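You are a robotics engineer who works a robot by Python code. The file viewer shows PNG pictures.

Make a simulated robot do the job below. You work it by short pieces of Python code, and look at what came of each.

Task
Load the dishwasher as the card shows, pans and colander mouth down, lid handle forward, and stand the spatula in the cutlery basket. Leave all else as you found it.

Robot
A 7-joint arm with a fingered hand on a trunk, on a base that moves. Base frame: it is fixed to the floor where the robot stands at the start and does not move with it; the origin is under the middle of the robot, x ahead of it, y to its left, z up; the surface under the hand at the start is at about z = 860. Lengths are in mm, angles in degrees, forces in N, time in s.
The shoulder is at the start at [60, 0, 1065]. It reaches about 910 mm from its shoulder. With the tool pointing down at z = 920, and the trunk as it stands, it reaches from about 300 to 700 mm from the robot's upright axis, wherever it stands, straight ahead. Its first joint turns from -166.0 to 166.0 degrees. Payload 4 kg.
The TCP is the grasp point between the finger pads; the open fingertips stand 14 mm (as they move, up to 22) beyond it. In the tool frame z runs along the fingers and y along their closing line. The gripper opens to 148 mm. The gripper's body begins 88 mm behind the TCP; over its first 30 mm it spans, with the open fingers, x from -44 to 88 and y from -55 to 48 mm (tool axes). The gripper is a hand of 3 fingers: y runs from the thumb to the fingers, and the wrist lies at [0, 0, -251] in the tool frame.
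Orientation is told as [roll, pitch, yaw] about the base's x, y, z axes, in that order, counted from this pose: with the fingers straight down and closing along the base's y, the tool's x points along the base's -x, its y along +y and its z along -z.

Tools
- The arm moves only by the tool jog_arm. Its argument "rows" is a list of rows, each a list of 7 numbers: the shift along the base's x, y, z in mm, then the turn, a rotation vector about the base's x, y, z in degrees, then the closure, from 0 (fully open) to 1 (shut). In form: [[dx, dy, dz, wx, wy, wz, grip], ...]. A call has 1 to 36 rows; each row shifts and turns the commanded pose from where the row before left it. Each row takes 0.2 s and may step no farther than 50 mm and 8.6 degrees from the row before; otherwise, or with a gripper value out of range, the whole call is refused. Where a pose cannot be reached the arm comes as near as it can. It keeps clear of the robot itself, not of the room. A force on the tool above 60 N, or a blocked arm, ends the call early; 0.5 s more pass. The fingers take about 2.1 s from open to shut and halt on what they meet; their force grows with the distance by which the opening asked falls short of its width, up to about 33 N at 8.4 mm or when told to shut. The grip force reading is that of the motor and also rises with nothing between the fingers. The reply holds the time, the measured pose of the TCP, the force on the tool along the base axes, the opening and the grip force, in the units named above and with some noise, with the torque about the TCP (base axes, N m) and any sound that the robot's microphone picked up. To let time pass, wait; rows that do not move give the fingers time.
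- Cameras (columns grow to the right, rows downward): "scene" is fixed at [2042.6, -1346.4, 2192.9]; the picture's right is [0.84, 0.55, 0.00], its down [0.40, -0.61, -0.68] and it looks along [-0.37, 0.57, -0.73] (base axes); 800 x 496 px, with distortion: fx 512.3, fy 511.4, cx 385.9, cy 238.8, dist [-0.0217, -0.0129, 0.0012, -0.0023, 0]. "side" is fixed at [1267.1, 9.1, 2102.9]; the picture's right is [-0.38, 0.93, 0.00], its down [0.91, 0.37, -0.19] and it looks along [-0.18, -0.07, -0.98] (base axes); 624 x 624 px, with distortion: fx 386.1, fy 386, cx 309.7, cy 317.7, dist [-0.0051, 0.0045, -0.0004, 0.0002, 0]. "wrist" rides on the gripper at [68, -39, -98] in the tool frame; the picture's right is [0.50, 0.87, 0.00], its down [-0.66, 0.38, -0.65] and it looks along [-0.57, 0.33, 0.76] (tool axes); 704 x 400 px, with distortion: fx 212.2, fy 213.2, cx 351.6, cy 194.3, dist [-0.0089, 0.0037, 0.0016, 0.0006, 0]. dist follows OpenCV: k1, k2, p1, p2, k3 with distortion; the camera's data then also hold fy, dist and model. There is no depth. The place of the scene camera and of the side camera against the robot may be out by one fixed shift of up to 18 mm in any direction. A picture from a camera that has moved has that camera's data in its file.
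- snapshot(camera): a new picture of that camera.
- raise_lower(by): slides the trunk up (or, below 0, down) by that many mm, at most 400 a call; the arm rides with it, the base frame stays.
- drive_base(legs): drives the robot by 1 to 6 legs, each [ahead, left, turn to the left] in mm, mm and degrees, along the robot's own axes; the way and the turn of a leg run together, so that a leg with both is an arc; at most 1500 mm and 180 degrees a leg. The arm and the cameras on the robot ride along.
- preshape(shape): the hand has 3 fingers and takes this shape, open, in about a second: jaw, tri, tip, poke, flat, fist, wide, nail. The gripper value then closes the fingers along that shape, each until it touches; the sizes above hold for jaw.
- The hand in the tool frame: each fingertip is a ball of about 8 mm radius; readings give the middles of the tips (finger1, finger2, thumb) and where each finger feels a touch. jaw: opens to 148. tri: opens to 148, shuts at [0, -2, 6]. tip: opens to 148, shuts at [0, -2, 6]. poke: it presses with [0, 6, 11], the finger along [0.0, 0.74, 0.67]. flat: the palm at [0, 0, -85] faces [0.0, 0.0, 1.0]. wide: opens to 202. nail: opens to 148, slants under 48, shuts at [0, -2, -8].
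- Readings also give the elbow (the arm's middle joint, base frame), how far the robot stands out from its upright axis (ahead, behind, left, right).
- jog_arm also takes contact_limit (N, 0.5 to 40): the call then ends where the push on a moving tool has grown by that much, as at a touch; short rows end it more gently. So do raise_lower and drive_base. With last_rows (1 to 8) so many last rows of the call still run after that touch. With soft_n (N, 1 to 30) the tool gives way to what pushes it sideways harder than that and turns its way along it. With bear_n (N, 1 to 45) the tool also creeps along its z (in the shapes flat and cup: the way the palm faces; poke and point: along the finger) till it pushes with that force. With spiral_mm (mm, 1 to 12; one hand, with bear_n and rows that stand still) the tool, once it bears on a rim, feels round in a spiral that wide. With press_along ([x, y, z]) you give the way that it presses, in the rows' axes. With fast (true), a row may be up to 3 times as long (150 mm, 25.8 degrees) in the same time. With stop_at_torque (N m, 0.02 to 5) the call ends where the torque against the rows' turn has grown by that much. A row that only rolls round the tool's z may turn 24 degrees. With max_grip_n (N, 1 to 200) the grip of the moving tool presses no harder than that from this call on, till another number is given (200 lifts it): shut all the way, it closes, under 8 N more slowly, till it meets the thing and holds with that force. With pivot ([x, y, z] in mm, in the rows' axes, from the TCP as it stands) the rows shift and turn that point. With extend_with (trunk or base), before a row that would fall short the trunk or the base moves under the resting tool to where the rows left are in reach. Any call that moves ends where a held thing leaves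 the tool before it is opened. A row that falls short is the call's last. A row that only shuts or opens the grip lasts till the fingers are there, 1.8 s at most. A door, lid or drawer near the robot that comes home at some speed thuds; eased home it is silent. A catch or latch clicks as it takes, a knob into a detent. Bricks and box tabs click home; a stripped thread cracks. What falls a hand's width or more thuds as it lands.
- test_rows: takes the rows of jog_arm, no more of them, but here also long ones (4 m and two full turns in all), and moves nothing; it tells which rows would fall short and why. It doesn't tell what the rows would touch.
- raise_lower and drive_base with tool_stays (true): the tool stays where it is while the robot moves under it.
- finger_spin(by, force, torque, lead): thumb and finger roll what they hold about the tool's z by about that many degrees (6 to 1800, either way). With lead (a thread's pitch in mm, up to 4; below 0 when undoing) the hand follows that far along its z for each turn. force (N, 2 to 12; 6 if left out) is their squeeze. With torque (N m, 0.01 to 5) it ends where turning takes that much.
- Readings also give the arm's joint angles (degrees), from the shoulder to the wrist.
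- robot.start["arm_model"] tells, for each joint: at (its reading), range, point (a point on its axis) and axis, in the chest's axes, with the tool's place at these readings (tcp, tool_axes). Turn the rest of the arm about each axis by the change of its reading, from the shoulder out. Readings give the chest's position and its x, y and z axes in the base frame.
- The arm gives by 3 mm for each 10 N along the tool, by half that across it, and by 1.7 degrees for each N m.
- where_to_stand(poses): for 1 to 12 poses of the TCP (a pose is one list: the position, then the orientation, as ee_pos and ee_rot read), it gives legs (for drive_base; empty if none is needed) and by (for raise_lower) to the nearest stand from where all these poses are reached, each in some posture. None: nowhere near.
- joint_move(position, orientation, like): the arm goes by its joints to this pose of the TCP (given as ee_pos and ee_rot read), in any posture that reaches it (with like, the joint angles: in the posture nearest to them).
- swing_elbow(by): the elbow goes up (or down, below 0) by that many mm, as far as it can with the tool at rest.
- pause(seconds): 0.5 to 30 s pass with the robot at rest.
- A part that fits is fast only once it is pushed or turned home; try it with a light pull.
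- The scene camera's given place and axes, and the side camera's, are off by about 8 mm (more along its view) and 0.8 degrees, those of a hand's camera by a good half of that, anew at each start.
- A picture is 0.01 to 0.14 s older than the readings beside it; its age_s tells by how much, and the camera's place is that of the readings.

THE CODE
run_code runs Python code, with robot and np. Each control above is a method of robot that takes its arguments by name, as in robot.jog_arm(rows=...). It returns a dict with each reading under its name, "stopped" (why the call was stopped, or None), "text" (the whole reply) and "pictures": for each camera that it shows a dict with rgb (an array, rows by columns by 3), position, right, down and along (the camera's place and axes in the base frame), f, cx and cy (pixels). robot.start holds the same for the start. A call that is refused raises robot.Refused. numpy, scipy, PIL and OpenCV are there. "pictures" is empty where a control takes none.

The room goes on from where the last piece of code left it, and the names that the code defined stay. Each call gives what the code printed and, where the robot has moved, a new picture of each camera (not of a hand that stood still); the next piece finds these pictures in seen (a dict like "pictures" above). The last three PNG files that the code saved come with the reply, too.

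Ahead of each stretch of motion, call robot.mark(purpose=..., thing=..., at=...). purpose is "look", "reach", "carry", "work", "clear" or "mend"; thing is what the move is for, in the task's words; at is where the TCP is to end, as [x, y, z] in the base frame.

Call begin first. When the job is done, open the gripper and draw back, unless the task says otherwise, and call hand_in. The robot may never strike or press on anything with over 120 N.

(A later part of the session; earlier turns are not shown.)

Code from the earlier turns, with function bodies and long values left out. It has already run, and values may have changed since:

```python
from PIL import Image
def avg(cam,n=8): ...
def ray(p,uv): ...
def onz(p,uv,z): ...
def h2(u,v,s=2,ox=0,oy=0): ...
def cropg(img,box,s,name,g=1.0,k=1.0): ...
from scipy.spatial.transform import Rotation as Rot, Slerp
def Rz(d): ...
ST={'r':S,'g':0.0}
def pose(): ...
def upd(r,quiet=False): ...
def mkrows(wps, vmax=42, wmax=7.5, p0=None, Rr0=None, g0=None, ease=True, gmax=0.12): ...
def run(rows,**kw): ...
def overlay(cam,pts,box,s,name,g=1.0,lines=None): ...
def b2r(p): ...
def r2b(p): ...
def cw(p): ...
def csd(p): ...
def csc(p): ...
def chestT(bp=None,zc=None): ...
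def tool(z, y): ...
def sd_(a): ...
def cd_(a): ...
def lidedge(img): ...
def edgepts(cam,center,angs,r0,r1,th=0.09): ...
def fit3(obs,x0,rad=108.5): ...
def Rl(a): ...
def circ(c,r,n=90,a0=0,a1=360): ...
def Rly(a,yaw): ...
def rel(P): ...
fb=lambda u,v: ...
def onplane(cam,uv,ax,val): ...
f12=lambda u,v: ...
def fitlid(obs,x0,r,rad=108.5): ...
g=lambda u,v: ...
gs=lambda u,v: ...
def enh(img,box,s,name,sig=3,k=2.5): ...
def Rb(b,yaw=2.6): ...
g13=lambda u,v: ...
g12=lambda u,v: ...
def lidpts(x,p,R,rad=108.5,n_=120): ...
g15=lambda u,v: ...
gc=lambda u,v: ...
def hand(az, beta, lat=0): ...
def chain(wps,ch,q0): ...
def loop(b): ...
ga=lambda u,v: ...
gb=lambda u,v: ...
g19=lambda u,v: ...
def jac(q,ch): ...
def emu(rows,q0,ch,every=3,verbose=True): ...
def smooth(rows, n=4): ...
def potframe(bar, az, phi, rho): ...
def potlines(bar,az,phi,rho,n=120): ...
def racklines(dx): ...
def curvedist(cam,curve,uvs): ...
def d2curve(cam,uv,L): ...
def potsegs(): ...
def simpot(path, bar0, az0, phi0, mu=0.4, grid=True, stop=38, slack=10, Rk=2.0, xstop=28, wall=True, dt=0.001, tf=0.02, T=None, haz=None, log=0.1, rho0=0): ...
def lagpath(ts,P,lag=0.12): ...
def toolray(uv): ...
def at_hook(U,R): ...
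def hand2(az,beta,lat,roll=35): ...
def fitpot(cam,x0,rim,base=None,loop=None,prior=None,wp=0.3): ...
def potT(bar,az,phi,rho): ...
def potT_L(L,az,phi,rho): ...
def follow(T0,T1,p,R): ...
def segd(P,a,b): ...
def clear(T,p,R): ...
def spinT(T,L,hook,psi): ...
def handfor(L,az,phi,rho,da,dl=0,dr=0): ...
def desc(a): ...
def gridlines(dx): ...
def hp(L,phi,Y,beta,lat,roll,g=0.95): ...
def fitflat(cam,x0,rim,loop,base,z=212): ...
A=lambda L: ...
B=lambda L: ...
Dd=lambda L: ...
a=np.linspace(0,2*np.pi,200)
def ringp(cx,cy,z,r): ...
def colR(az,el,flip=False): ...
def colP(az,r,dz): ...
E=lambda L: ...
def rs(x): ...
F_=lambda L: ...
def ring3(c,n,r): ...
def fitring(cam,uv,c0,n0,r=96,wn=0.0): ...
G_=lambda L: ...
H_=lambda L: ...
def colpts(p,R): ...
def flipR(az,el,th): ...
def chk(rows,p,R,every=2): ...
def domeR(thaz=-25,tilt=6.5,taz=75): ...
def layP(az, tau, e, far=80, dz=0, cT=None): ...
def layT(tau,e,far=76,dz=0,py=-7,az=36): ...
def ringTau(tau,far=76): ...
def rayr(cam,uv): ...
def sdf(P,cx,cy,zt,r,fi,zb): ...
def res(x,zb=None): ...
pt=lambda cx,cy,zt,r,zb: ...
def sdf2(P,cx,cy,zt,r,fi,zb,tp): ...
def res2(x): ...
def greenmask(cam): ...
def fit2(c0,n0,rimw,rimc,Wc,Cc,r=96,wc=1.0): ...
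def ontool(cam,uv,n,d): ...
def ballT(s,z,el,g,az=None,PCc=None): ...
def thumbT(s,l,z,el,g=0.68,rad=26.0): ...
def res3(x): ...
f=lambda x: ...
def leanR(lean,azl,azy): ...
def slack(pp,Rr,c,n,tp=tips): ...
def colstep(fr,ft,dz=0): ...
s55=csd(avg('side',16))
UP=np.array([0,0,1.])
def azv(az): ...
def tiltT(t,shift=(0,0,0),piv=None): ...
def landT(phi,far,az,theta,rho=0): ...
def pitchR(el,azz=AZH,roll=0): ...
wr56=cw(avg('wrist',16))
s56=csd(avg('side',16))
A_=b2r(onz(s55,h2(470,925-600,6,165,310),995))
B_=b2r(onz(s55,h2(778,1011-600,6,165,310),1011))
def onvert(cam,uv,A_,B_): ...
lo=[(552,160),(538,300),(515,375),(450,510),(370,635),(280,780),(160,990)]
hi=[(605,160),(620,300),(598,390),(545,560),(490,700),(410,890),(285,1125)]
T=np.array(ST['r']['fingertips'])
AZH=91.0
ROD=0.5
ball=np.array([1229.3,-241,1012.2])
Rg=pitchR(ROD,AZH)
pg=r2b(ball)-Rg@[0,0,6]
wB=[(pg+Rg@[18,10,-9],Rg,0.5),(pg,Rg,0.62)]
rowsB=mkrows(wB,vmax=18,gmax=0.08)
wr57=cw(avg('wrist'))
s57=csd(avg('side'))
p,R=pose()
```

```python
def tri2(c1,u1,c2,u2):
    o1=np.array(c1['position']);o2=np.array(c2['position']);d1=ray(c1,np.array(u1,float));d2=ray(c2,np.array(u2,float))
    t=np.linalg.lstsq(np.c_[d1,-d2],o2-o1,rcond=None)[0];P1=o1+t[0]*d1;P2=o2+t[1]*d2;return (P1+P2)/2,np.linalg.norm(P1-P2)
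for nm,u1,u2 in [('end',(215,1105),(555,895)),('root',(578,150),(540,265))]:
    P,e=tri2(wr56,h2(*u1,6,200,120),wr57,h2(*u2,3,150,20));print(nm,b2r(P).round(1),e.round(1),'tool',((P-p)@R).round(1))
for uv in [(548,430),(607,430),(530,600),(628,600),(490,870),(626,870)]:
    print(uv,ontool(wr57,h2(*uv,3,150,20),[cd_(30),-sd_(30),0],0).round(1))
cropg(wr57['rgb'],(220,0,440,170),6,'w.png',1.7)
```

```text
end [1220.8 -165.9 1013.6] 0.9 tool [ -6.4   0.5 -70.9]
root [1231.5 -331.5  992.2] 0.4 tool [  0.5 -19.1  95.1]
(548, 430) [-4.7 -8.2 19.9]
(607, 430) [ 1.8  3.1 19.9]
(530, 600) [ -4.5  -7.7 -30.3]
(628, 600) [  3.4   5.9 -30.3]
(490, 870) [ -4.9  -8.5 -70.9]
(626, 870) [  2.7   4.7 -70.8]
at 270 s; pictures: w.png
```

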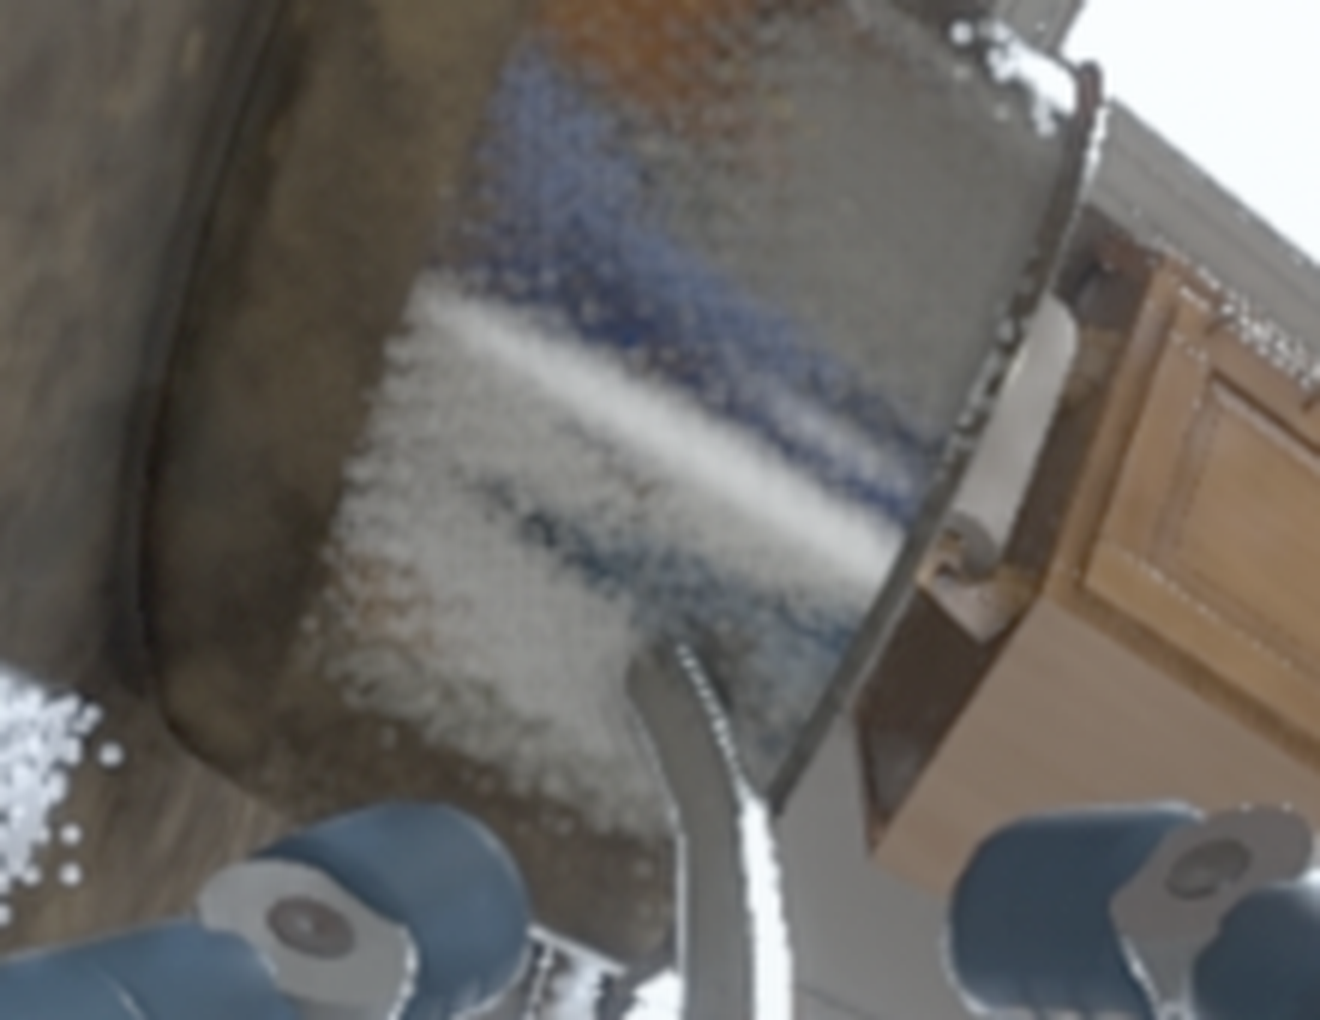

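```python
AZH=92.7;ROD=0.8;HP,MP=176.,-4.5
ball=np.array([1227.2,-247.3,1011.7]);PIV=ball-(82+HP)*azv(AZH);PIV[2]=913.2
pg,Rg=tiltT(0,piv=PIV);print(b2r(pg),PIV)
robot.mark(purpose='reach',thing='saucepan',at=[float(v) for v in pg])
rows=mkrows([(pg,Rg,0.78)],vmax=4,gmax=0.08,ease=False)+[[0,0,0,0,0,0,1.0]]
r=run(rows)
```

```text
[1226.91738885 -241.30724496 1011.78377308] [1239.35346428 -505.01358774  913.2       ]
t 272.3 stop: None pos [1245.8, -110.3, 1011.5] rot [89.5, -0.2, -171.4] F [0.2, -1.5, -0.4] M [0.07, 0.01, -0.02] open 11.0 gf 33.2
  q [77.0, 45.4, -13.6, 111.8, 94.0, 98.3, -156.3] elbow [1376.6, 116.8, 1290.1] base [1626.0, 251.4, -84.5] trunk [-515.0, 75.0]
   {'stopped': None, 'time_s': 272.3, 'ee_pos': [1245.8, -110.3, 1011.5], 'ee_rot': [89.5, -0.2, -171.4], 'wrist_force': [0.2, -1.5, -0.4], 'moment': [0.07, 0.01, -0.02], 'opening': 11.0, 'grip_force': 33.2, 'shape': 'jaw', 'fingertips': [[9.1, 6.0, 5.5], [-8.7, 6.3, 5.4], [-0.1, -12.2, 4.6]], 'touch': [[4.4, 2.7, 4.8], [-5.5, 3.7, 5.0], [-0.8, -7.4, 5.2]], 'joint angles': [77.0, 45.4, -13.6, 111.8, 94.0, 98.3, -156.3], 'elbow': [1376.6, 116.8, 1290.1], "joints allow a turn about the tool's z of": [320.0, -10.0], 'trunk travel left (down, up)': [-515.0, 75.0], 'robot x, y, heading': [1626.0, 251.4, -84.5], 'stands out': [341.0, 328.0, 311.0, 477.0], 'chest position': [1625.6, 251.7, 1079.3], 'chest axes': [[0.0975, -0.9952, -0.0003], [0.9952, 0.0975, 0.0002], [-0.0001, -0.0003, 1.0]], 'stops so far': 1}
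at 272 s; pictures: scene, wrist, side
```

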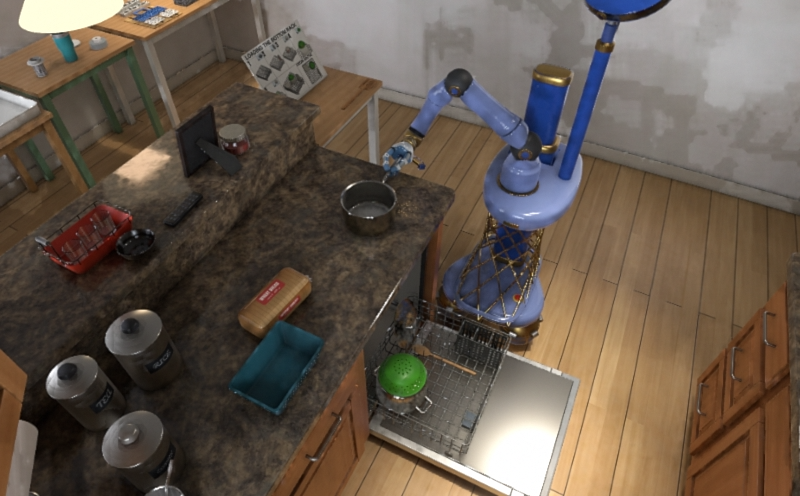

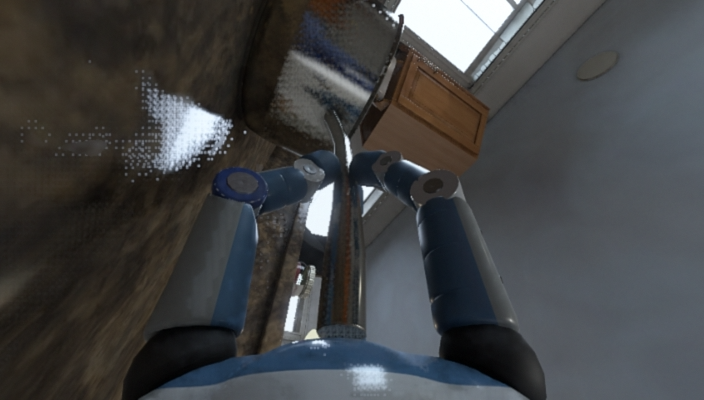

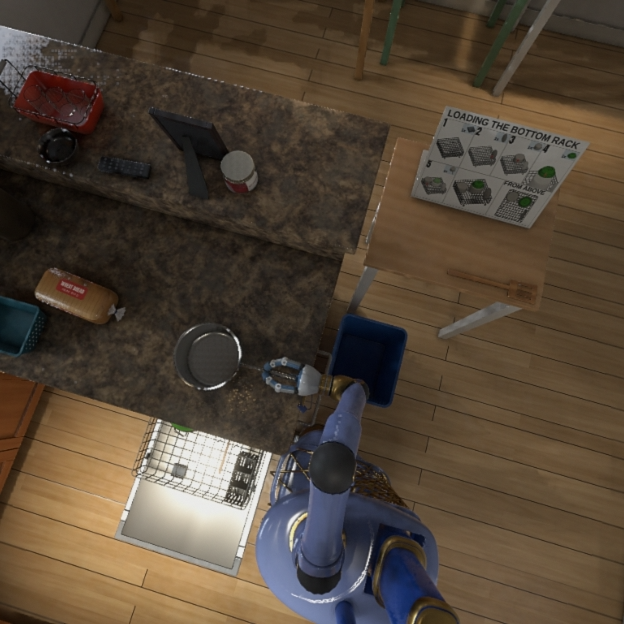

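```python
w=[(*tiltT(t,piv=PIV),1) for t in (12,24,36,47)]+[(*tiltT(57,(10,12,9),PIV),1),(r2b([1330,-410,1228]),pitchR(74,AZH),1)]
rows=mkrows(w,vmax=26,wmax=5.5);rows=smooth(rows,3) if False else rows;print(len(rows));emu(rows,ST['r']['joint angles'],chestT(),4)
t=robot.test_rows(rows=rows);print(t['text'])
if 'every row is in reach' in t['text']:
    robot.mark(purpose='carry',thing='saucepan',at=[float(v) for v in w[-1][0]])
    r=run(rows)
    wr58=cw(avg('wrist'));p,R=pose()
    overlay(wr58,None,(150,0,550,400),3,'w.png',1.6,[[p+R@[0,0,z] for z in np.arange(-80,90,5.)]])
```

```text
16
0 [1229. -246. 1024.] q [  75.   42.  -15.  112.   93.   96. -153.] elb [1397.  -32. 1307.] d 428.0 err 0.0
4 [1231. -302. 1107.] q [  61.   22.  -19.  107.   81.   74. -125.] elb [1497.  -45. 1378.] d 452.0 err 0.0
8 [1234. -384. 1165.] q [ 46.  21. -21.  84.  55.  67. -86.] elb [1522.  -78. 1381.] d 541.0 err 0.0
12 [1276. -433. 1213.] q [ 33.  30. -26.  53.  34.  85. -56.] elb [1520. -137. 1353.] d 624.0 err 0.0
15 [1331. -411. 1227.] q [ 24.  25. -28.  56.  24.  91. -50.] elb [1554. -129. 1370.] d 617.0 err 0.0
every row is in reach
fingertips at the last pose, as now bent (base frame): [[1377.0, -274.0, 1226.0], [1359.0, -277.0, 1226.0], [1365.0, -258.0, 1221.0]]
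t 276.2 stop: None pos [1365.8, -268.6, 1229.7] rot [15.8, 0.0, -171.6] F [-0.3, -0.1, -7.2] M [-0.02, -0.02, -0.06] open 10.7 gf 32.5
  q [25.3, 25.1, -26.4, 55.5, 23.1, 91.2, -48.7] elbow [1558.7, 36.2, 1369.4] base [1626.0, 251.4, -84.5] trunk [-515.0, 75.0]
   {'stopped': None, 'time_s': 276.2, 'ee_pos': [1365.8, -268.6, 1229.7], 'ee_rot': [15.8, 0.0, -171.6], 'wrist_force': [-0.3, -0.1, -7.2], 'moment': [-0.02, -0.02, -0.06], 'opening': 10.7, 'grip_force': 32.5, 'shape': 'jaw', 'fingertips': [[9.1, 6.0, 5.5], [-8.7, 6.3, 5.4], [0.6, -13.1, 4.5]], 'touch': [[5.0, 2.9, 4.7], [-6.2, 3.8, 5.2], [-0.1, -9.4, 4.0]], 'joint angles': [25.3, 25.1, -26.4, 55.5, 23.1, 91.2, -48.7], 'elbow': [1558.7, 36.2, 1369.4], "joints allow a turn about the tool's z of": [230.0, -130.0], 'trunk travel left (down, up)': [-515.0, 75.0], 'robot x, y, heading': [1626.0, 251.4, -84.5], 'stands out': [521.0, 328.0, 311.0, 365.0], 'chest position': [1625.6, 251.6, 1079.3], 'chest axes': [[0.0974, -0.9952, -0.0004], [0.9952, 0.0974, 0.0002], [-0.0001, -0.0005, 1.0]], 'stops so far': 1}
at 276 s; pictures: scene, wrist, side, w.png
```

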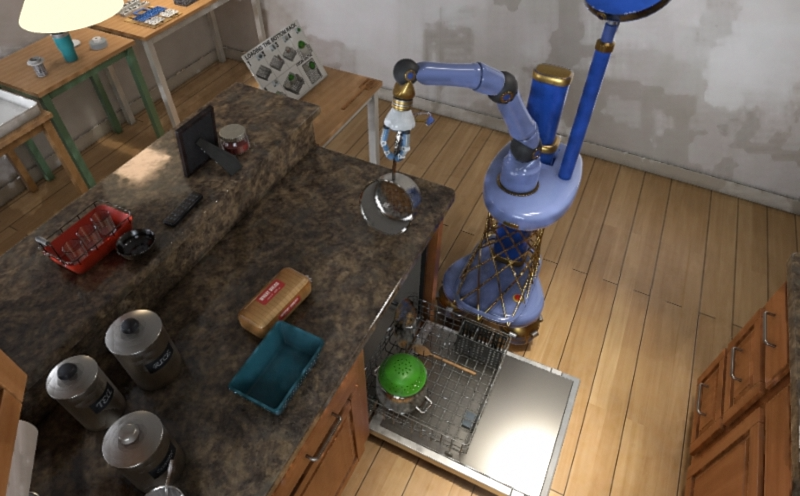

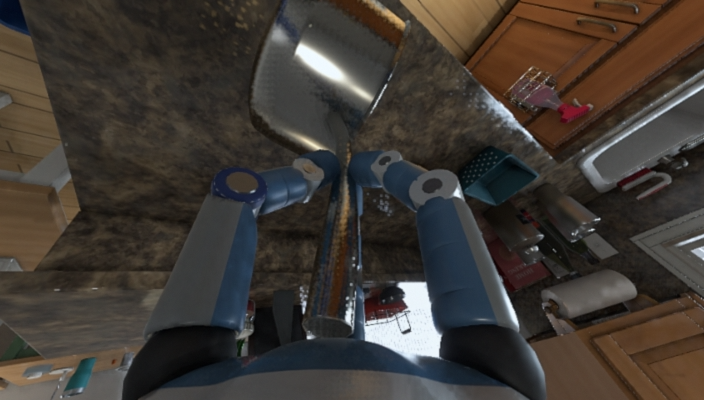

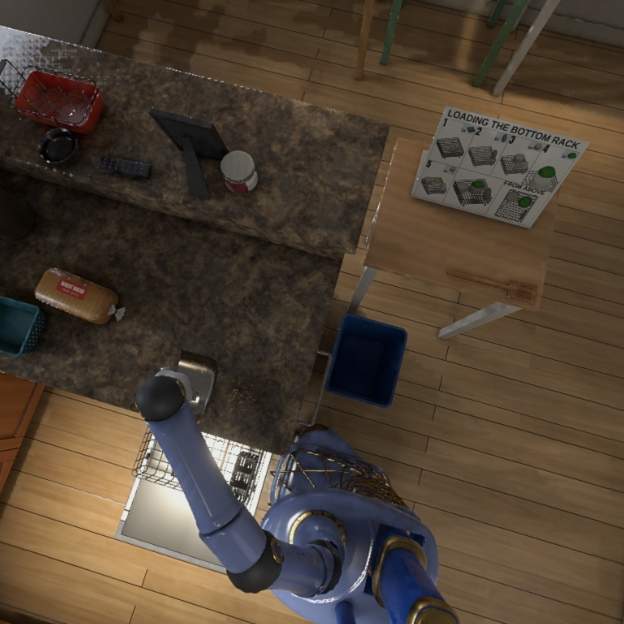

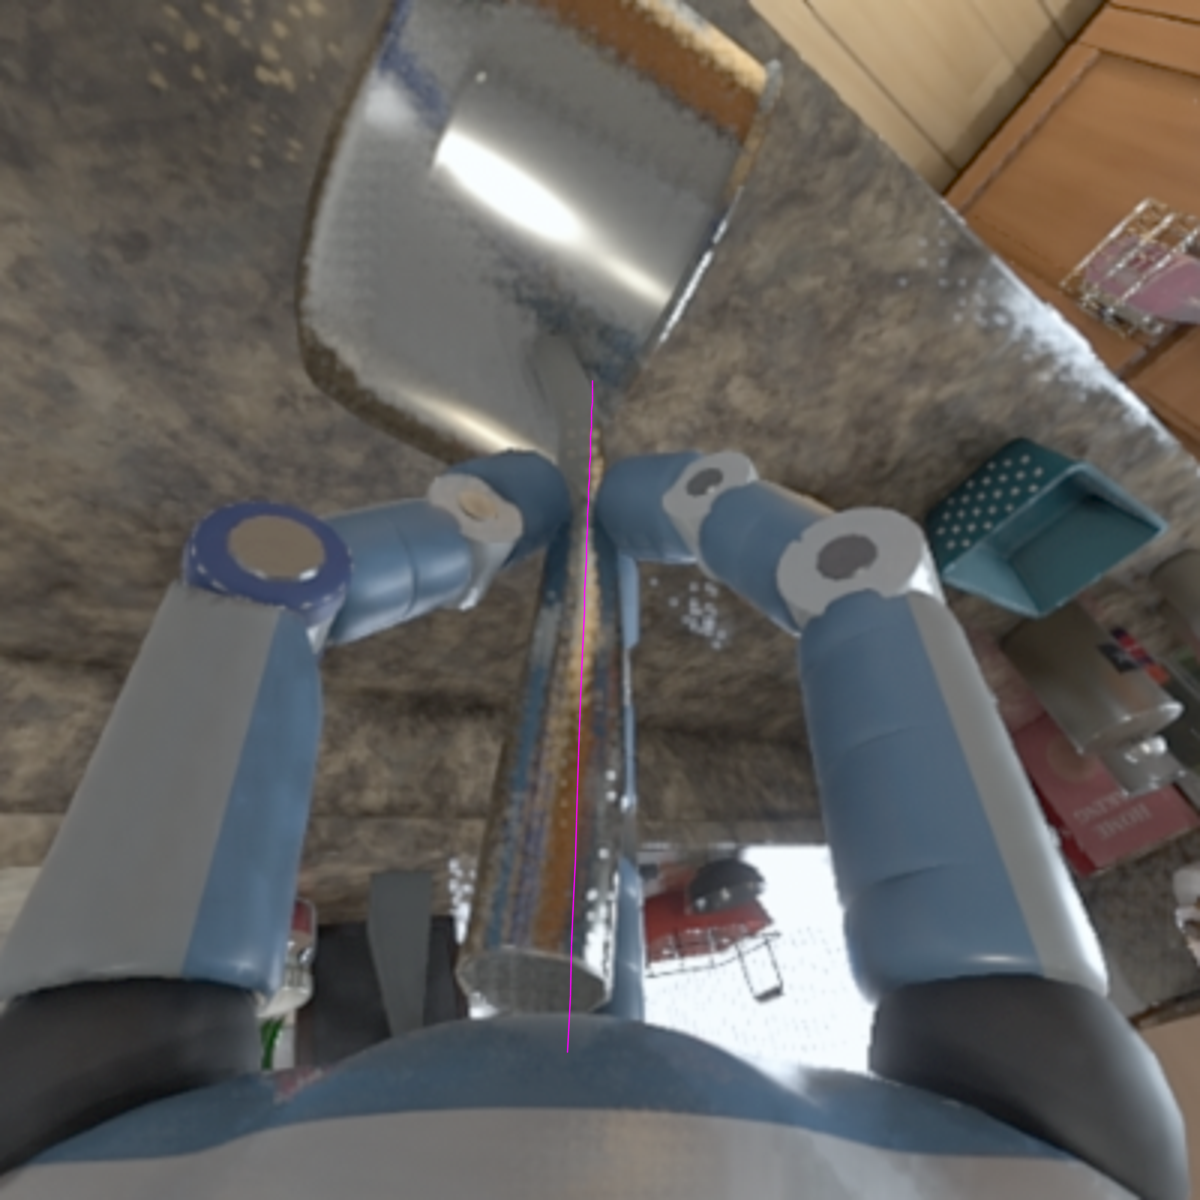

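```python
# pan frame: origin rim centre, h handle direction, m mouth normal, t = m x h
PANH=102.5
def panlines(c,h,m):
    t=np.cross(m,h);ring=lambda r,z:c+z*m+r*(np.outer(np.cos(a),h)+np.outer(np.sin(a),t))
    rod=[c+s*h+z*m for s,z in [(92,-23.5),(130,-10),(155,-5.5),(176,-4.3),(210,-3),(258,-2.5)]]
    return [ring(96,-1),ring(90,-PANH+12),np.array(rod)]
def panin(x,p,R):
    # x: rotation vector (deg, tool axes) about the pinch, axial slide
    Rr=R@Rot.from_rotvec(np.radians(x[:3])).as_matrix();h=-Rr[:,2];m=Rr[:,1];return p+R@[0,-0.5,5.2]-(176+x[3])*h+4.3*m,h,m
p,R=pose()
c_,h_,m_=r2b([1235.8,-423.4,1015.7]),r2b(azv(93.2)),np.array([0,0,1.])
im1=overlay(wr57,None,(200,0,450,350),3.4,None,1.6,panlines(c_,h_,m_))
im2=overlay(wr58,None,(200,0,450,350),3.4,None,1.6,panlines(*panin([-3.5,0,0,0],p,R)))
Image.fromarray(np.hstack([im1,im2])).save('w.png')
for uv in [(278,985),(295,850),(318,700)]: print(ontool(wr58,h2(*uv,3,150,0),[1,0,0],0).round(1))
```

```text
[  0.  -29.  -78.5]
[  0.  -31.7 -67. ]
[  0.  -35.3 -49.4]
at 276 s; pictures: w.png
```

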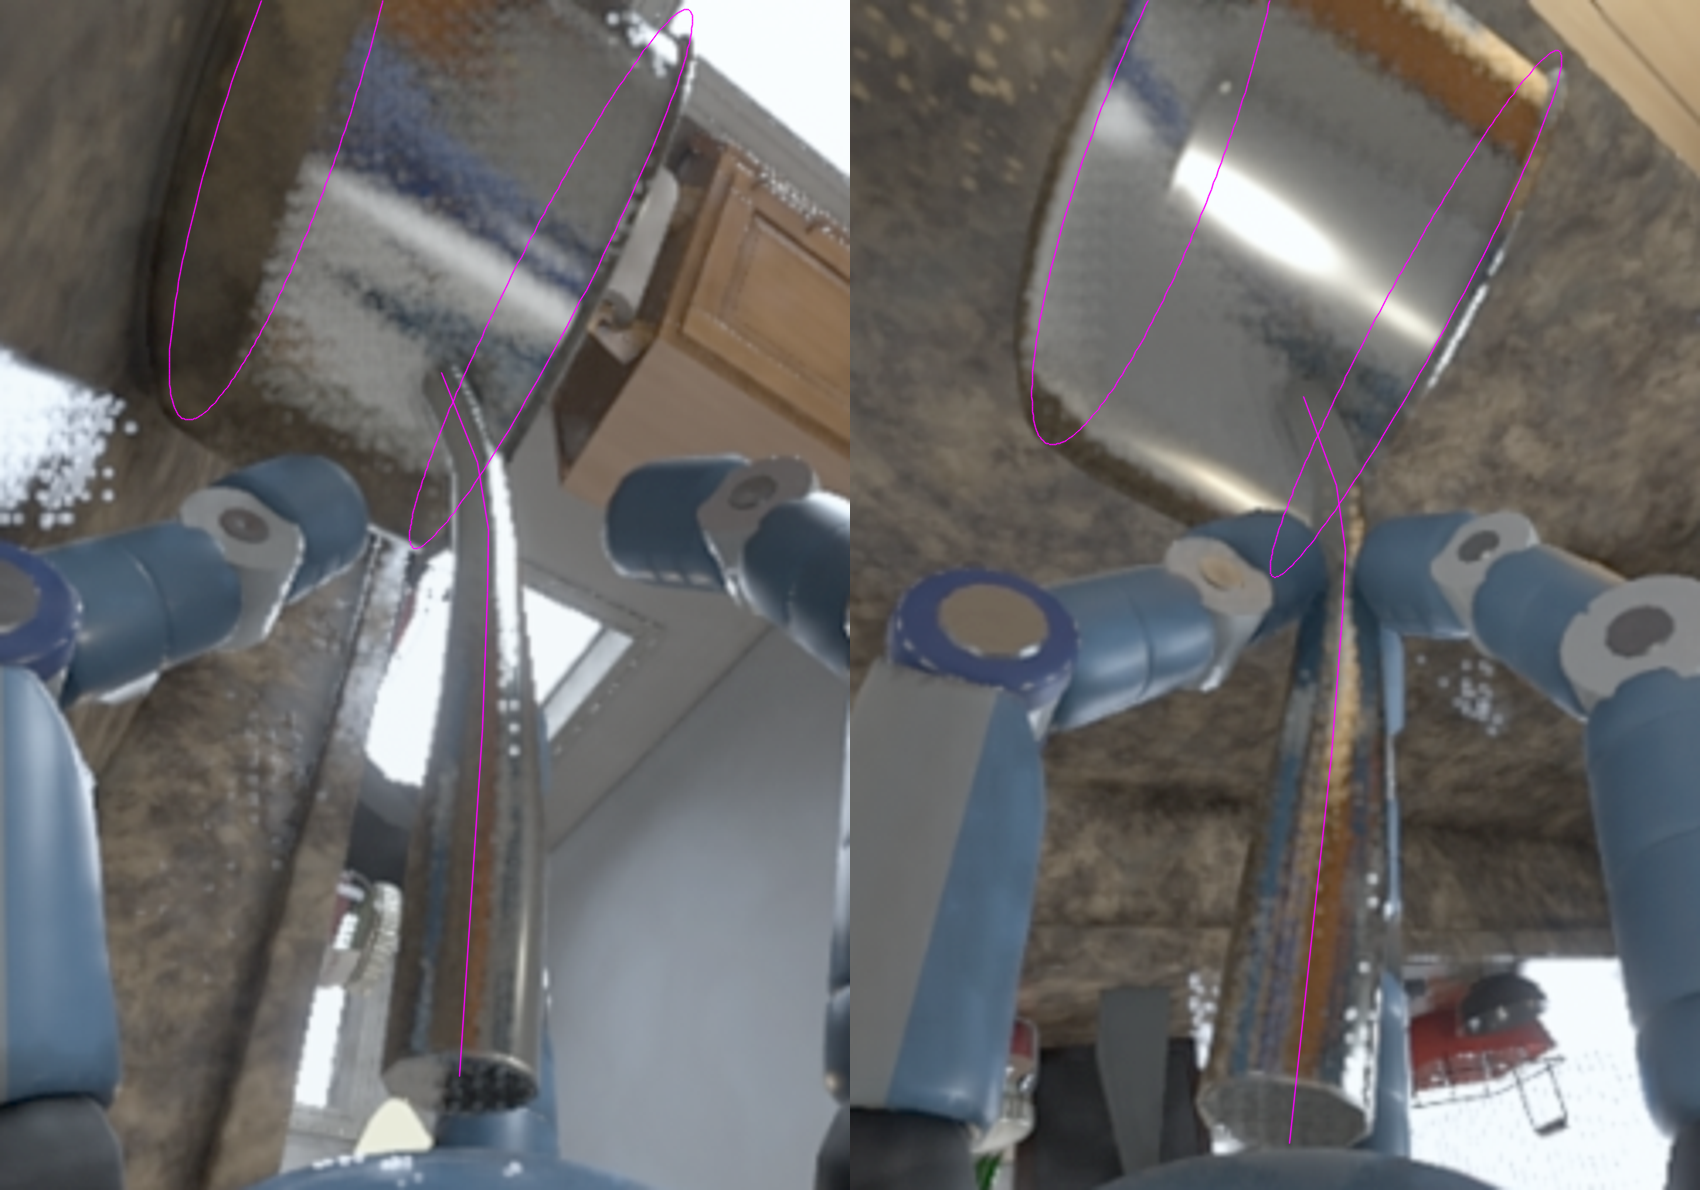

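```python
AZL=78.;ROD=1.0;HP,MP=178.,-4.3
def farfrom(xc,yr,z,phi,az=None):
    az=AZL if az is None else az
    return np.array([xc-95*cd_(phi)*cd_(az),yr,z])
def downR(azy): return tool([0,0,-1.],azv(azy))
wC=[(r2b([1430,-420,1240]),pitchR(84,AZH,-15),1),(r2b([1610,-460,1230]),downR(-20),1),(r2b([1712,-520,1120]),downR(AZL),1)]
rowsC=smooth(mkrows(wC,vmax=36,wmax=7.8),3);print(len(rowsC));q3=emu(rowsC,ST['r']['joint angles'],chestT(),5)
print(robot.test_rows(rows=rowsC)['text'])
dz=400;ch2=chestT([1642,80,-90.4],1079-dz)
w2=[(*landT(88,farfrom(1694,-585,240,88),AZL,-14),1),(*landT(70,farfrom(1694,-632,232,70),AZL,-14),1),(*landT(55,farfrom(1694,-665,225,55),AZL,-14),1),(*landT(38,farfrom(1694,-694,218,38),AZL,-14),1),(*landT(25,farfrom(1700,-720,200,25),AZL,5),1),(*landT(10,farfrom(1700,-740,200,10),AZL,38,4),1),(*landT(0,farfrom(1703,-750,202,0),AZL,57,8),1)]
for x in w2: desc(x)
rowsD=mkrows(w2,vmax=36,wmax=6,p0=wC[-1][0]-[0,0,dz],Rr0=wC[-1][1],g0=1);print('land',len(rowsD));q4=emu(rowsD,q3,ch2,2)
```

```text
26
0 [1338. -411. 1230.] q [ 25.  25. -26.  56.  22.  92. -49.] elb [1556. -128. 1371.] d 618.0 err 0.0
5 [1481. -428. 1238.] q [  8.  21. -21.  57.  10.  99. -55.] elb [1608. -129. 1381.] d 614.0 err 0.0
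10 [1604. -458. 1230.] q [ -2.  24. -11.  53.   5. 103. -75.] elb [1640. -152. 1371.] d 624.0 err 0.0
15 [1665. -482. 1206.] q [  -5.   29.   -4.   50.    2.  102. -103.] elb [1656. -173. 1357.] d 629.0 err 0.0
20 [1705. -505. 1160.] q [  -6.   32.    3.   52.   -2.   95. -134.] elb [1664. -189. 1345.] d 624.0 err 0.0
25 [1713. -520. 1119.] q [  -4.   35.    8.   56.   -5.   90. -158.] elb [1661. -201. 1335.] d 617.0 err 0.0
every row is in reach
fingertips at the last pose, as now bent (base frame): [[1750.0, -331.0, 1114.0], [1768.0, -333.0, 1114.0], [1757.0, -351.0, 1114.0]]
[1695. -578.  520.] wrist [1710. -506.  760.] d 561.0 beta 4.0 lat 17.0 cam [1626. -572.  625.] f2 base [1744. -539.  597.] f1 base [1666. -522.  597.]
[1707. -541.  496.] wrist [1737. -400.  701.] d 448.0 beta 8.0 lat 34.0 cam [1645. -503.  599.] f2 base [1760. -481.  554.] f1 base [1682. -464.  554.]
[1716. -510.  456.] wrist [1756. -322.  617.] d 363.0 beta 14.0 lat 49.0 cam [1659. -447.  549.] f2 base [1772. -438.  494.] f1 base [1694. -421.  494.]
[1724. -480.  392.] wrist [1772. -254.  490.] d 315.0 beta 26.0 lat 64.0 cam [1673. -393.  467.] f2 base [1782. -400.  405.] f1 base [1704. -383.  405.]
[1734. -474.  323.] wrist [1780. -259.  444.] d 338.0 beta 21.0 lat 59.0 cam [1682. -394.  404.] f2 base [1792. -395.  344.] f1 base [1714. -379.  344.]
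[1737. -473.  256.] wrist [1762. -303.  439.] d 371.0 beta 8.0 lat 43.0 cam [1673. -419.  350.] f2 base [1790. -405.  307.] f1 base [1712. -388.  301.]
[1740. -479.  211.] wrist [1741. -335.  417.] d 402.0 beta 0.0 lat 35.0 cam [1665. -440.  304.] f2 base [1785. -417.  276.] f1 base [1708. -401.  265.]
land 22
0 [1710. -529.  701.] q [  -4.   35.    8.   58.   -5.   86. -158.] elb [1659. -203.  933.] d 612.0 err 0.0
2 [1702. -554.  635.] q [  -3.   37.    7.   66.   -6.   72. -158.] elb [1658. -213.  924.] d 593.0 err 0.0
4 [1697. -573.  566.] q [  -4.   40.    5.   75.   -9.   55. -156.] elb [1660. -222.  915.] d 567.0 err 0.0
6 [1696. -576.  512.] q [  -8.   39.    1.   90.  -14.   33. -149.] elb [1674. -216.  920.] d 518.0 err 0.0
8 [1705. -546.  498.] q [ -27.   35.  -18.  109.  -24.    9. -131.] elb [1730. -181.  937.] d 445.0 err 0.0
10 [1713. -521.  471.] q [ -56.   47.  -47.  122.  -16.  -15. -121.] elb [1844. -151.  890.] d 385.0 err 0.0
12 [1719. -497.  433.] q [ -70.   67.  -53.  129.    6.  -33. -118.] elb [1929. -119.  791.] d 352.0 err 0.0
14 [1726. -479.  382.] q [ -78.   86.  -49.  126.   28.  -38. -116.] elb [1965.  -79.  679.] d 363.0 err 0.0
16 [1735. -474.  314.] q [ -74.   89.  -44.  120.   26.  -36. -115.] elb [1958.  -99.  659.] d 394.0 err 0.0
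18 [1737. -473.  272.] q [ -63.   83.  -39.  116.   11.  -35. -113.] elb [1930. -157.  690.] d 411.0 err 0.0
20 [1740. -477.  223.] q [ -49.   81.  -32.  109.   -5.  -33. -111.] elb [1881. -219.  700.] d 443.0 err 0.0
21 [1741. -479.  210.] q [ -45.   81.  -30.  106.   -9.  -33. -110.] elb [1866. -233.  698.] d 454.0 err 0.0
at 276 s; pictures: scene, wrist, side
```

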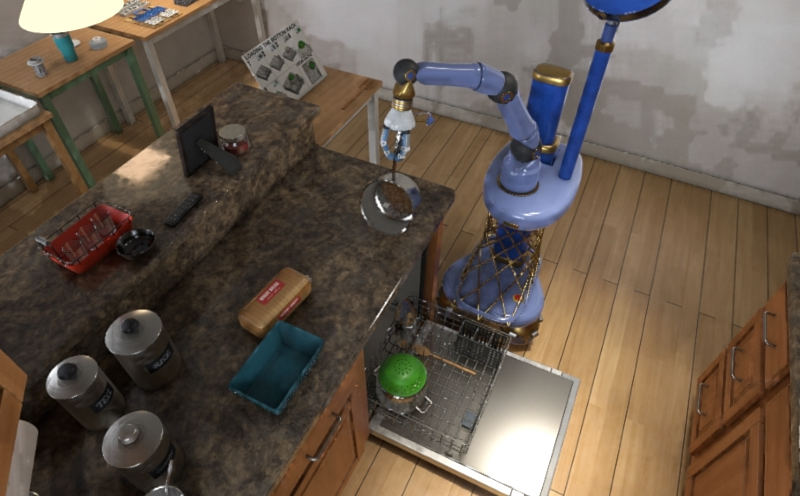

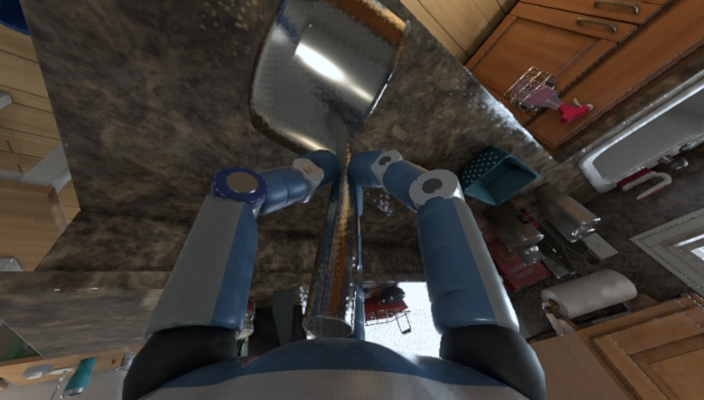

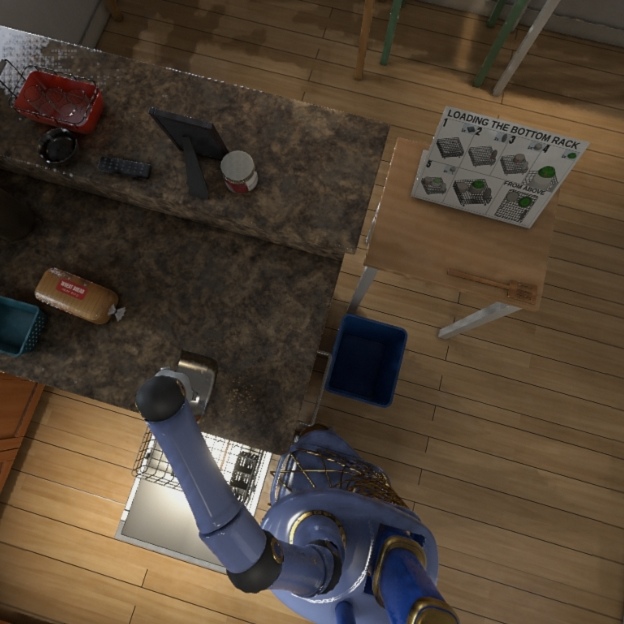

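```python
robot.mark(purpose='carry',thing='saucepan',at=[float(v) for v in wC[-1][0]-[0,0,400]])
r=run(rowsC)
if not r['stopped'] and r['wrist_force'][2]<-5:
    r=robot.raise_lower(by=-400);upd(r)
wr59=cw(avg('wrist'));c59=csc(avg('scene'));s59=csd(avg('side'));p,R=pose()
overlay(wr59,None,(150,0,550,400),3,'w.png',1.6,panlines(*panin([-14,0,0,2],p,R)));
```

```text
t 282.1 stop: None pos [1757.6, -338.0, 1117.4] rot [-0.1, 0.2, -5.7] F [-0.5, 0.0, -7.3] M [0.16, -0.02, -0.01] open 10.7 gf 32.7
  q [-4.1, 34.7, 7.6, 56.0, -4.7, 89.5, -158.3] elbow [1672.2, -24.4, 1335.8] base [1626.0, 251.5, -84.5] trunk [-515.0, 75.0]
   {'stopped': None, 'time_s': 282.1, 'ee_pos': [1757.6, -338.0, 1117.4], 'ee_rot': [-0.1, 0.2, -5.7], 'wrist_force': [-0.5, 0.0, -7.3], 'moment': [0.16, -0.02, -0.01], 'opening': 10.7, 'grip_force': 32.7, 'shape': 'jaw', 'fingertips': [[8.4, 3.9, 3.4], [-9.4, 3.3, 4.0], [-0.2, -13.9, 6.0]], 'touch': [[5.1, 1.1, 5.0], [-6.1, 1.0, 5.2], [-0.5, -9.5, 5.3]], 'joint angles': [-4.1, 34.7, 7.6, 56.0, -4.7, 89.5, -158.3], 'elbow': [1672.2, -24.4, 1335.8], "joints allow a turn about the tool's z of": [350.0, -20.0], 'trunk travel left (down, up)': [-515.0, 75.0], 'robot x, y, heading': [1626.0, 251.5, -84.5], 'stands out': [660.0, 328.0, 312.0, 306.0], 'chest position': [1625.9, 251.5, 1079.0], 'chest axes': [[0.0974, -0.9952, -0.0006], [0.9952, 0.0974, -0.0002], [0.0002, -0.0006, 1.0]], 'stops so far': 1}
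t 287.2 stop: None pos [1759.1, -337.3, 719.6] rot [0.1, 0.3, -5.7] F [0.2, 0.6, -6.8] M [0.11, -0.01, -0.05] open 11.0 gf 32.8
  q [-4.6, 34.7, 6.7, 55.8, -4.0, 89.8, -158.6] elbow [1675.8, -23.9, 935.6] base [1626.0, 251.5, -84.5] trunk [-115.0, 475.0]
   {'stopped': None, 'time_s': 287.2, 'ee_pos': [1759.1, -337.3, 719.6], 'ee_rot': [0.1, 0.3, -5.7], 'wrist_force': [0.2, 0.6, -6.8], 'moment': [0.11, -0.01, -0.05], 'opening': 11.0, 'grip_force': 32.8, 'shape': 'jaw', 'fingertips': [[8.4, 3.9, 3.4], [-9.4, 3.3, 4.0], [-0.2, -13.9, 6.0]], 'touch': [[4.6, 0.6, 4.5], [-6.4, 1.2, 4.6], [-0.2, -9.5, 5.0]], 'joint angles': [-4.6, 34.7, 6.7, 55.8, -4.0, 89.8, -158.6], 'elbow': [1675.8, -23.9, 935.6], 'trunk travel left (down, up)': [-115.0, 475.0], 'robot x, y, heading': [1626.0, 251.5, -84.5], 'stands out': [660.0, 328.0, 312.0, 306.0], 'chest position': [1626.4, 251.2, 679.9], 'chest axes': [[0.0974, -0.9952, -0.0006], [0.9952, 0.0974, -0.0002], [0.0002, -0.0006, 1.0]], 'stops so far': 1}
at 287 s; pictures: scene, wrist, side, w.png
```

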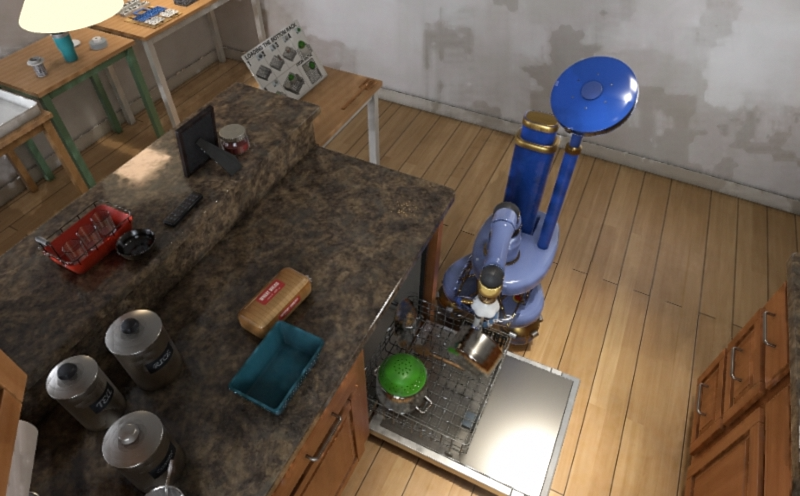

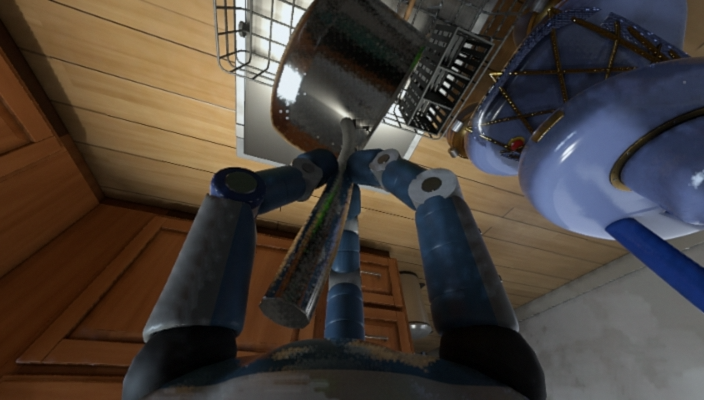

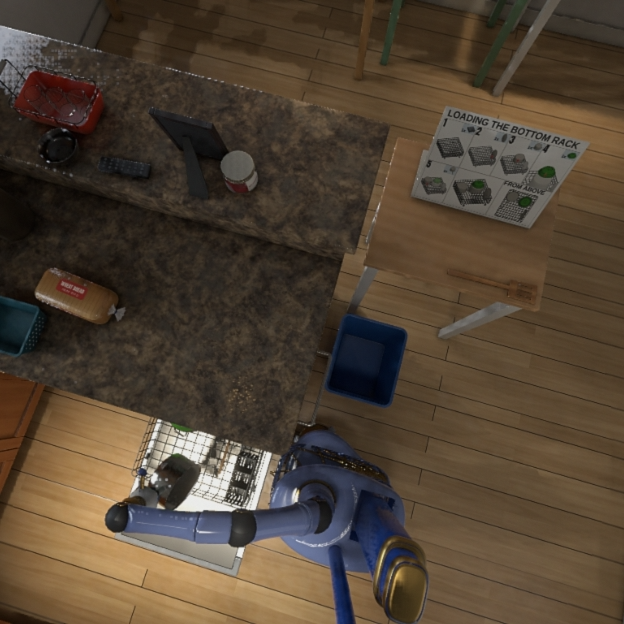

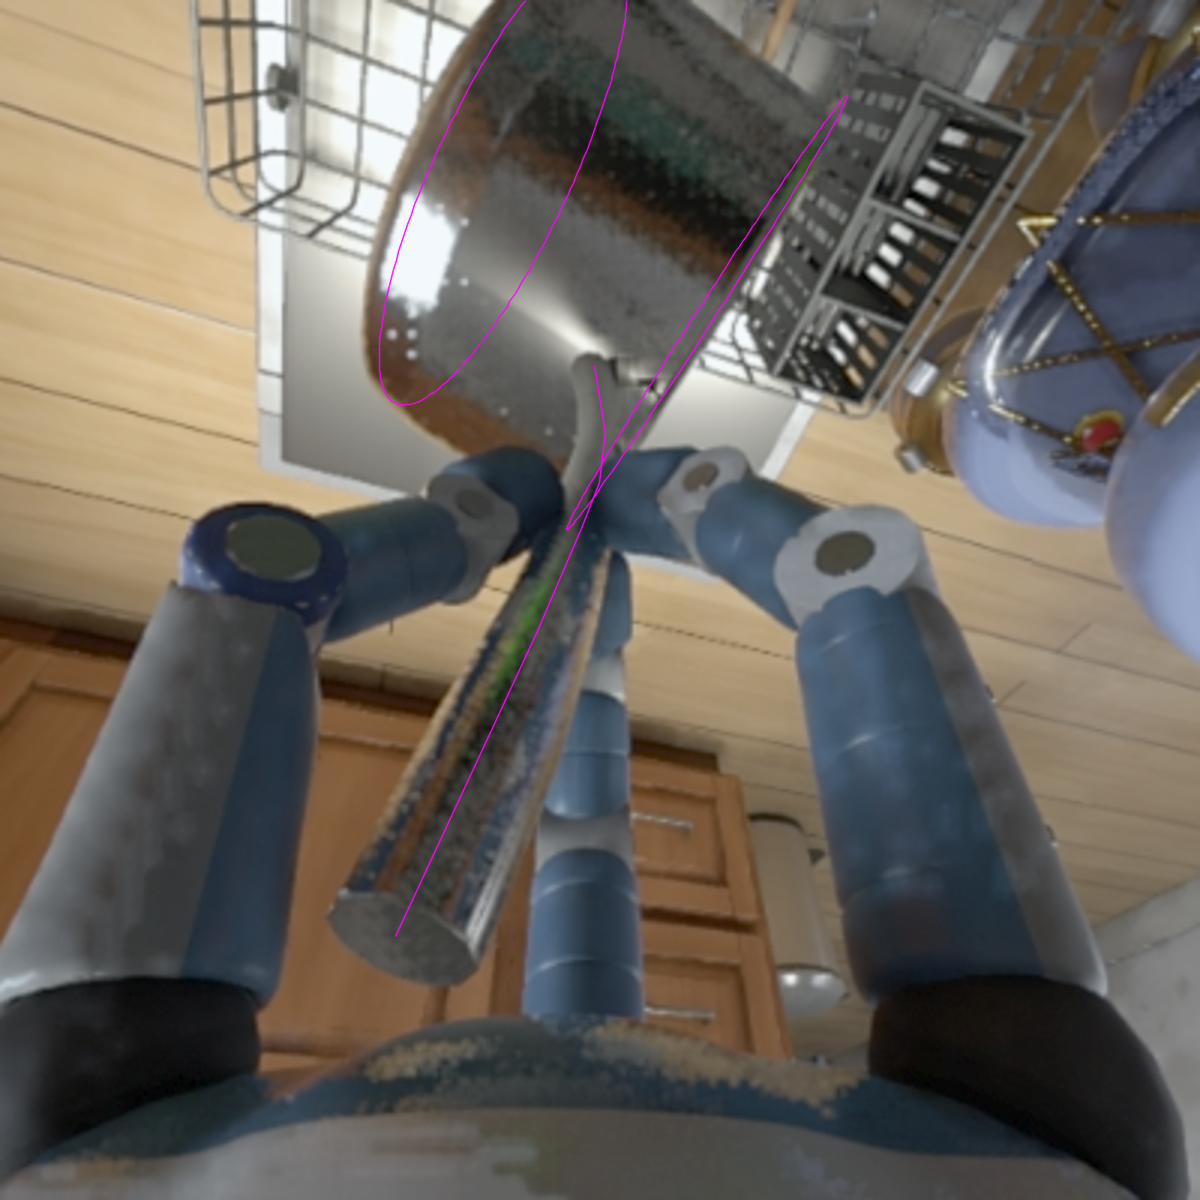

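```python
w=[(*landT(92,farfrom(1694,-570,275,92),AZL,-17),1),(*landT(76,farfrom(1693,-612,243,76),AZL,-18),1),(*landT(62,farfrom(1693,-645,232,62),AZL,-18),1)]
rows=smooth(mkrows(w,vmax=30,wmax=4.0),3);print(len(rows));emu(rows,ST['r']['joint angles'],chestT(),3)
t=robot.test_rows(rows=rows);print(t['text'])
if 'every row is in reach' in t['text']:
    robot.mark(purpose='carry',thing='saucepan',at=[float(v) for v in w[-1][0]])
    r=run(rows)
    wr60=cw(avg('wrist',4));c60=csc(avg('scene',4));p,R=pose()
    L=panlines(*panin([-18,0,0,2],p,R))
    overlay(wr60,None,(100,0,600,400),2.8,'w.png',1.6,L+gridlines(0)[-2:])
    overlay(c60,None,(390,290,530,460),7,'c.png',1.4,L)
```

```text
17
0 [1714. -522.  715.] q [  -5.   35.    7.   56.   -4.   89. -159.] elb [1663. -202.  936.] d 616.0 err 0.0
3 [1704. -553.  653.] q [  -4.   37.    6.   64.   -6.   74. -159.] elb [1661. -210.  928.] d 598.0 err 0.0
6 [1694. -579.  572.] q [  -5.   38.    4.   77.   -9.   52. -156.] elb [1663. -216.  922.] d 561.0 err 0.0
9 [1697. -567.  531.] q [ -12.   34.   -3.   97.  -16.   27. -146.] elb [1684. -194.  939.] d 493.0 err 0.0
12 [1705. -540.  505.] q [ -37.   35.  -30.  114.  -24.    1. -127.] elb [1760. -166.  938.] d 422.0 err 0.0
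15 [1711. -520.  482.] q [ -57.   47.  -49.  123.  -14.  -17. -123.] elb [1847. -145.  894.] d 378.0 err 0.0
16 [1711. -519.  480.] q [ -58.   47.  -50.  124.  -13.  -18. -123.] elb [1852. -144.  890.] d 376.0 err 0.0
every row is in reach
fingertips at the last pose, as now bent (base frame): [[1746.0, -337.0, 474.0], [1764.0, -339.0, 474.0], [1754.0, -351.0, 486.0]]
t 291.0 stop: None pos [1755.1, -336.1, 481.1] rot [-46.0, -0.3, -6.0] F [-0.1, 0.0, -7.0] M [0.91, -0.08, -0.02] open 10.9 gf 33.3
  q [-57.2, 46.2, -48.7, 123.3, -14.2, -16.8, -122.7] elbow [1849.9, 48.5, 893.7] base [1626.0, 251.5, -84.5] trunk [-115.0, 475.0]
   {'stopped': None, 'time_s': 291.0, 'ee_pos': [1755.1, -336.1, 481.1], 'ee_rot': [-46.0, -0.3, -6.0], 'wrist_force': [-0.1, 0.0, -7.0], 'moment': [0.91, -0.08, -0.02], 'opening': 10.9, 'grip_force': 33.3, 'shape': 'jaw', 'fingertips': [[8.5, 5.6, 5.9], [-9.6, 4.9, 5.6], [0.4, -13.5, 4.7]], 'touch': [[5.6, 1.9, 5.6], [-5.9, 2.4, 4.6], [-0.6, -8.1, 3.7]], 'joint angles': [-57.2, 46.2, -48.7, 123.3, -14.2, -16.8, -122.7], 'elbow': [1849.9, 48.5, 893.7], "joints allow a turn about the tool's z of": [360.0, -140.0], 'trunk travel left (down, up)': [-115.0, 475.0], 'robot x, y, heading': [1626.0, 251.5, -84.5], 'stands out': [622.0, 328.0, 312.0, 306.0], 'chest position': [1626.4, 251.2, 679.9], 'chest axes': [[0.0974, -0.9952, -0.0006], [0.9952, 0.0974, -0.0002], [0.0002, -0.0006, 1.0]], 'stops so far': 1}
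at 291 s; pictures: scene, wrist, side, w.png, c.png
```

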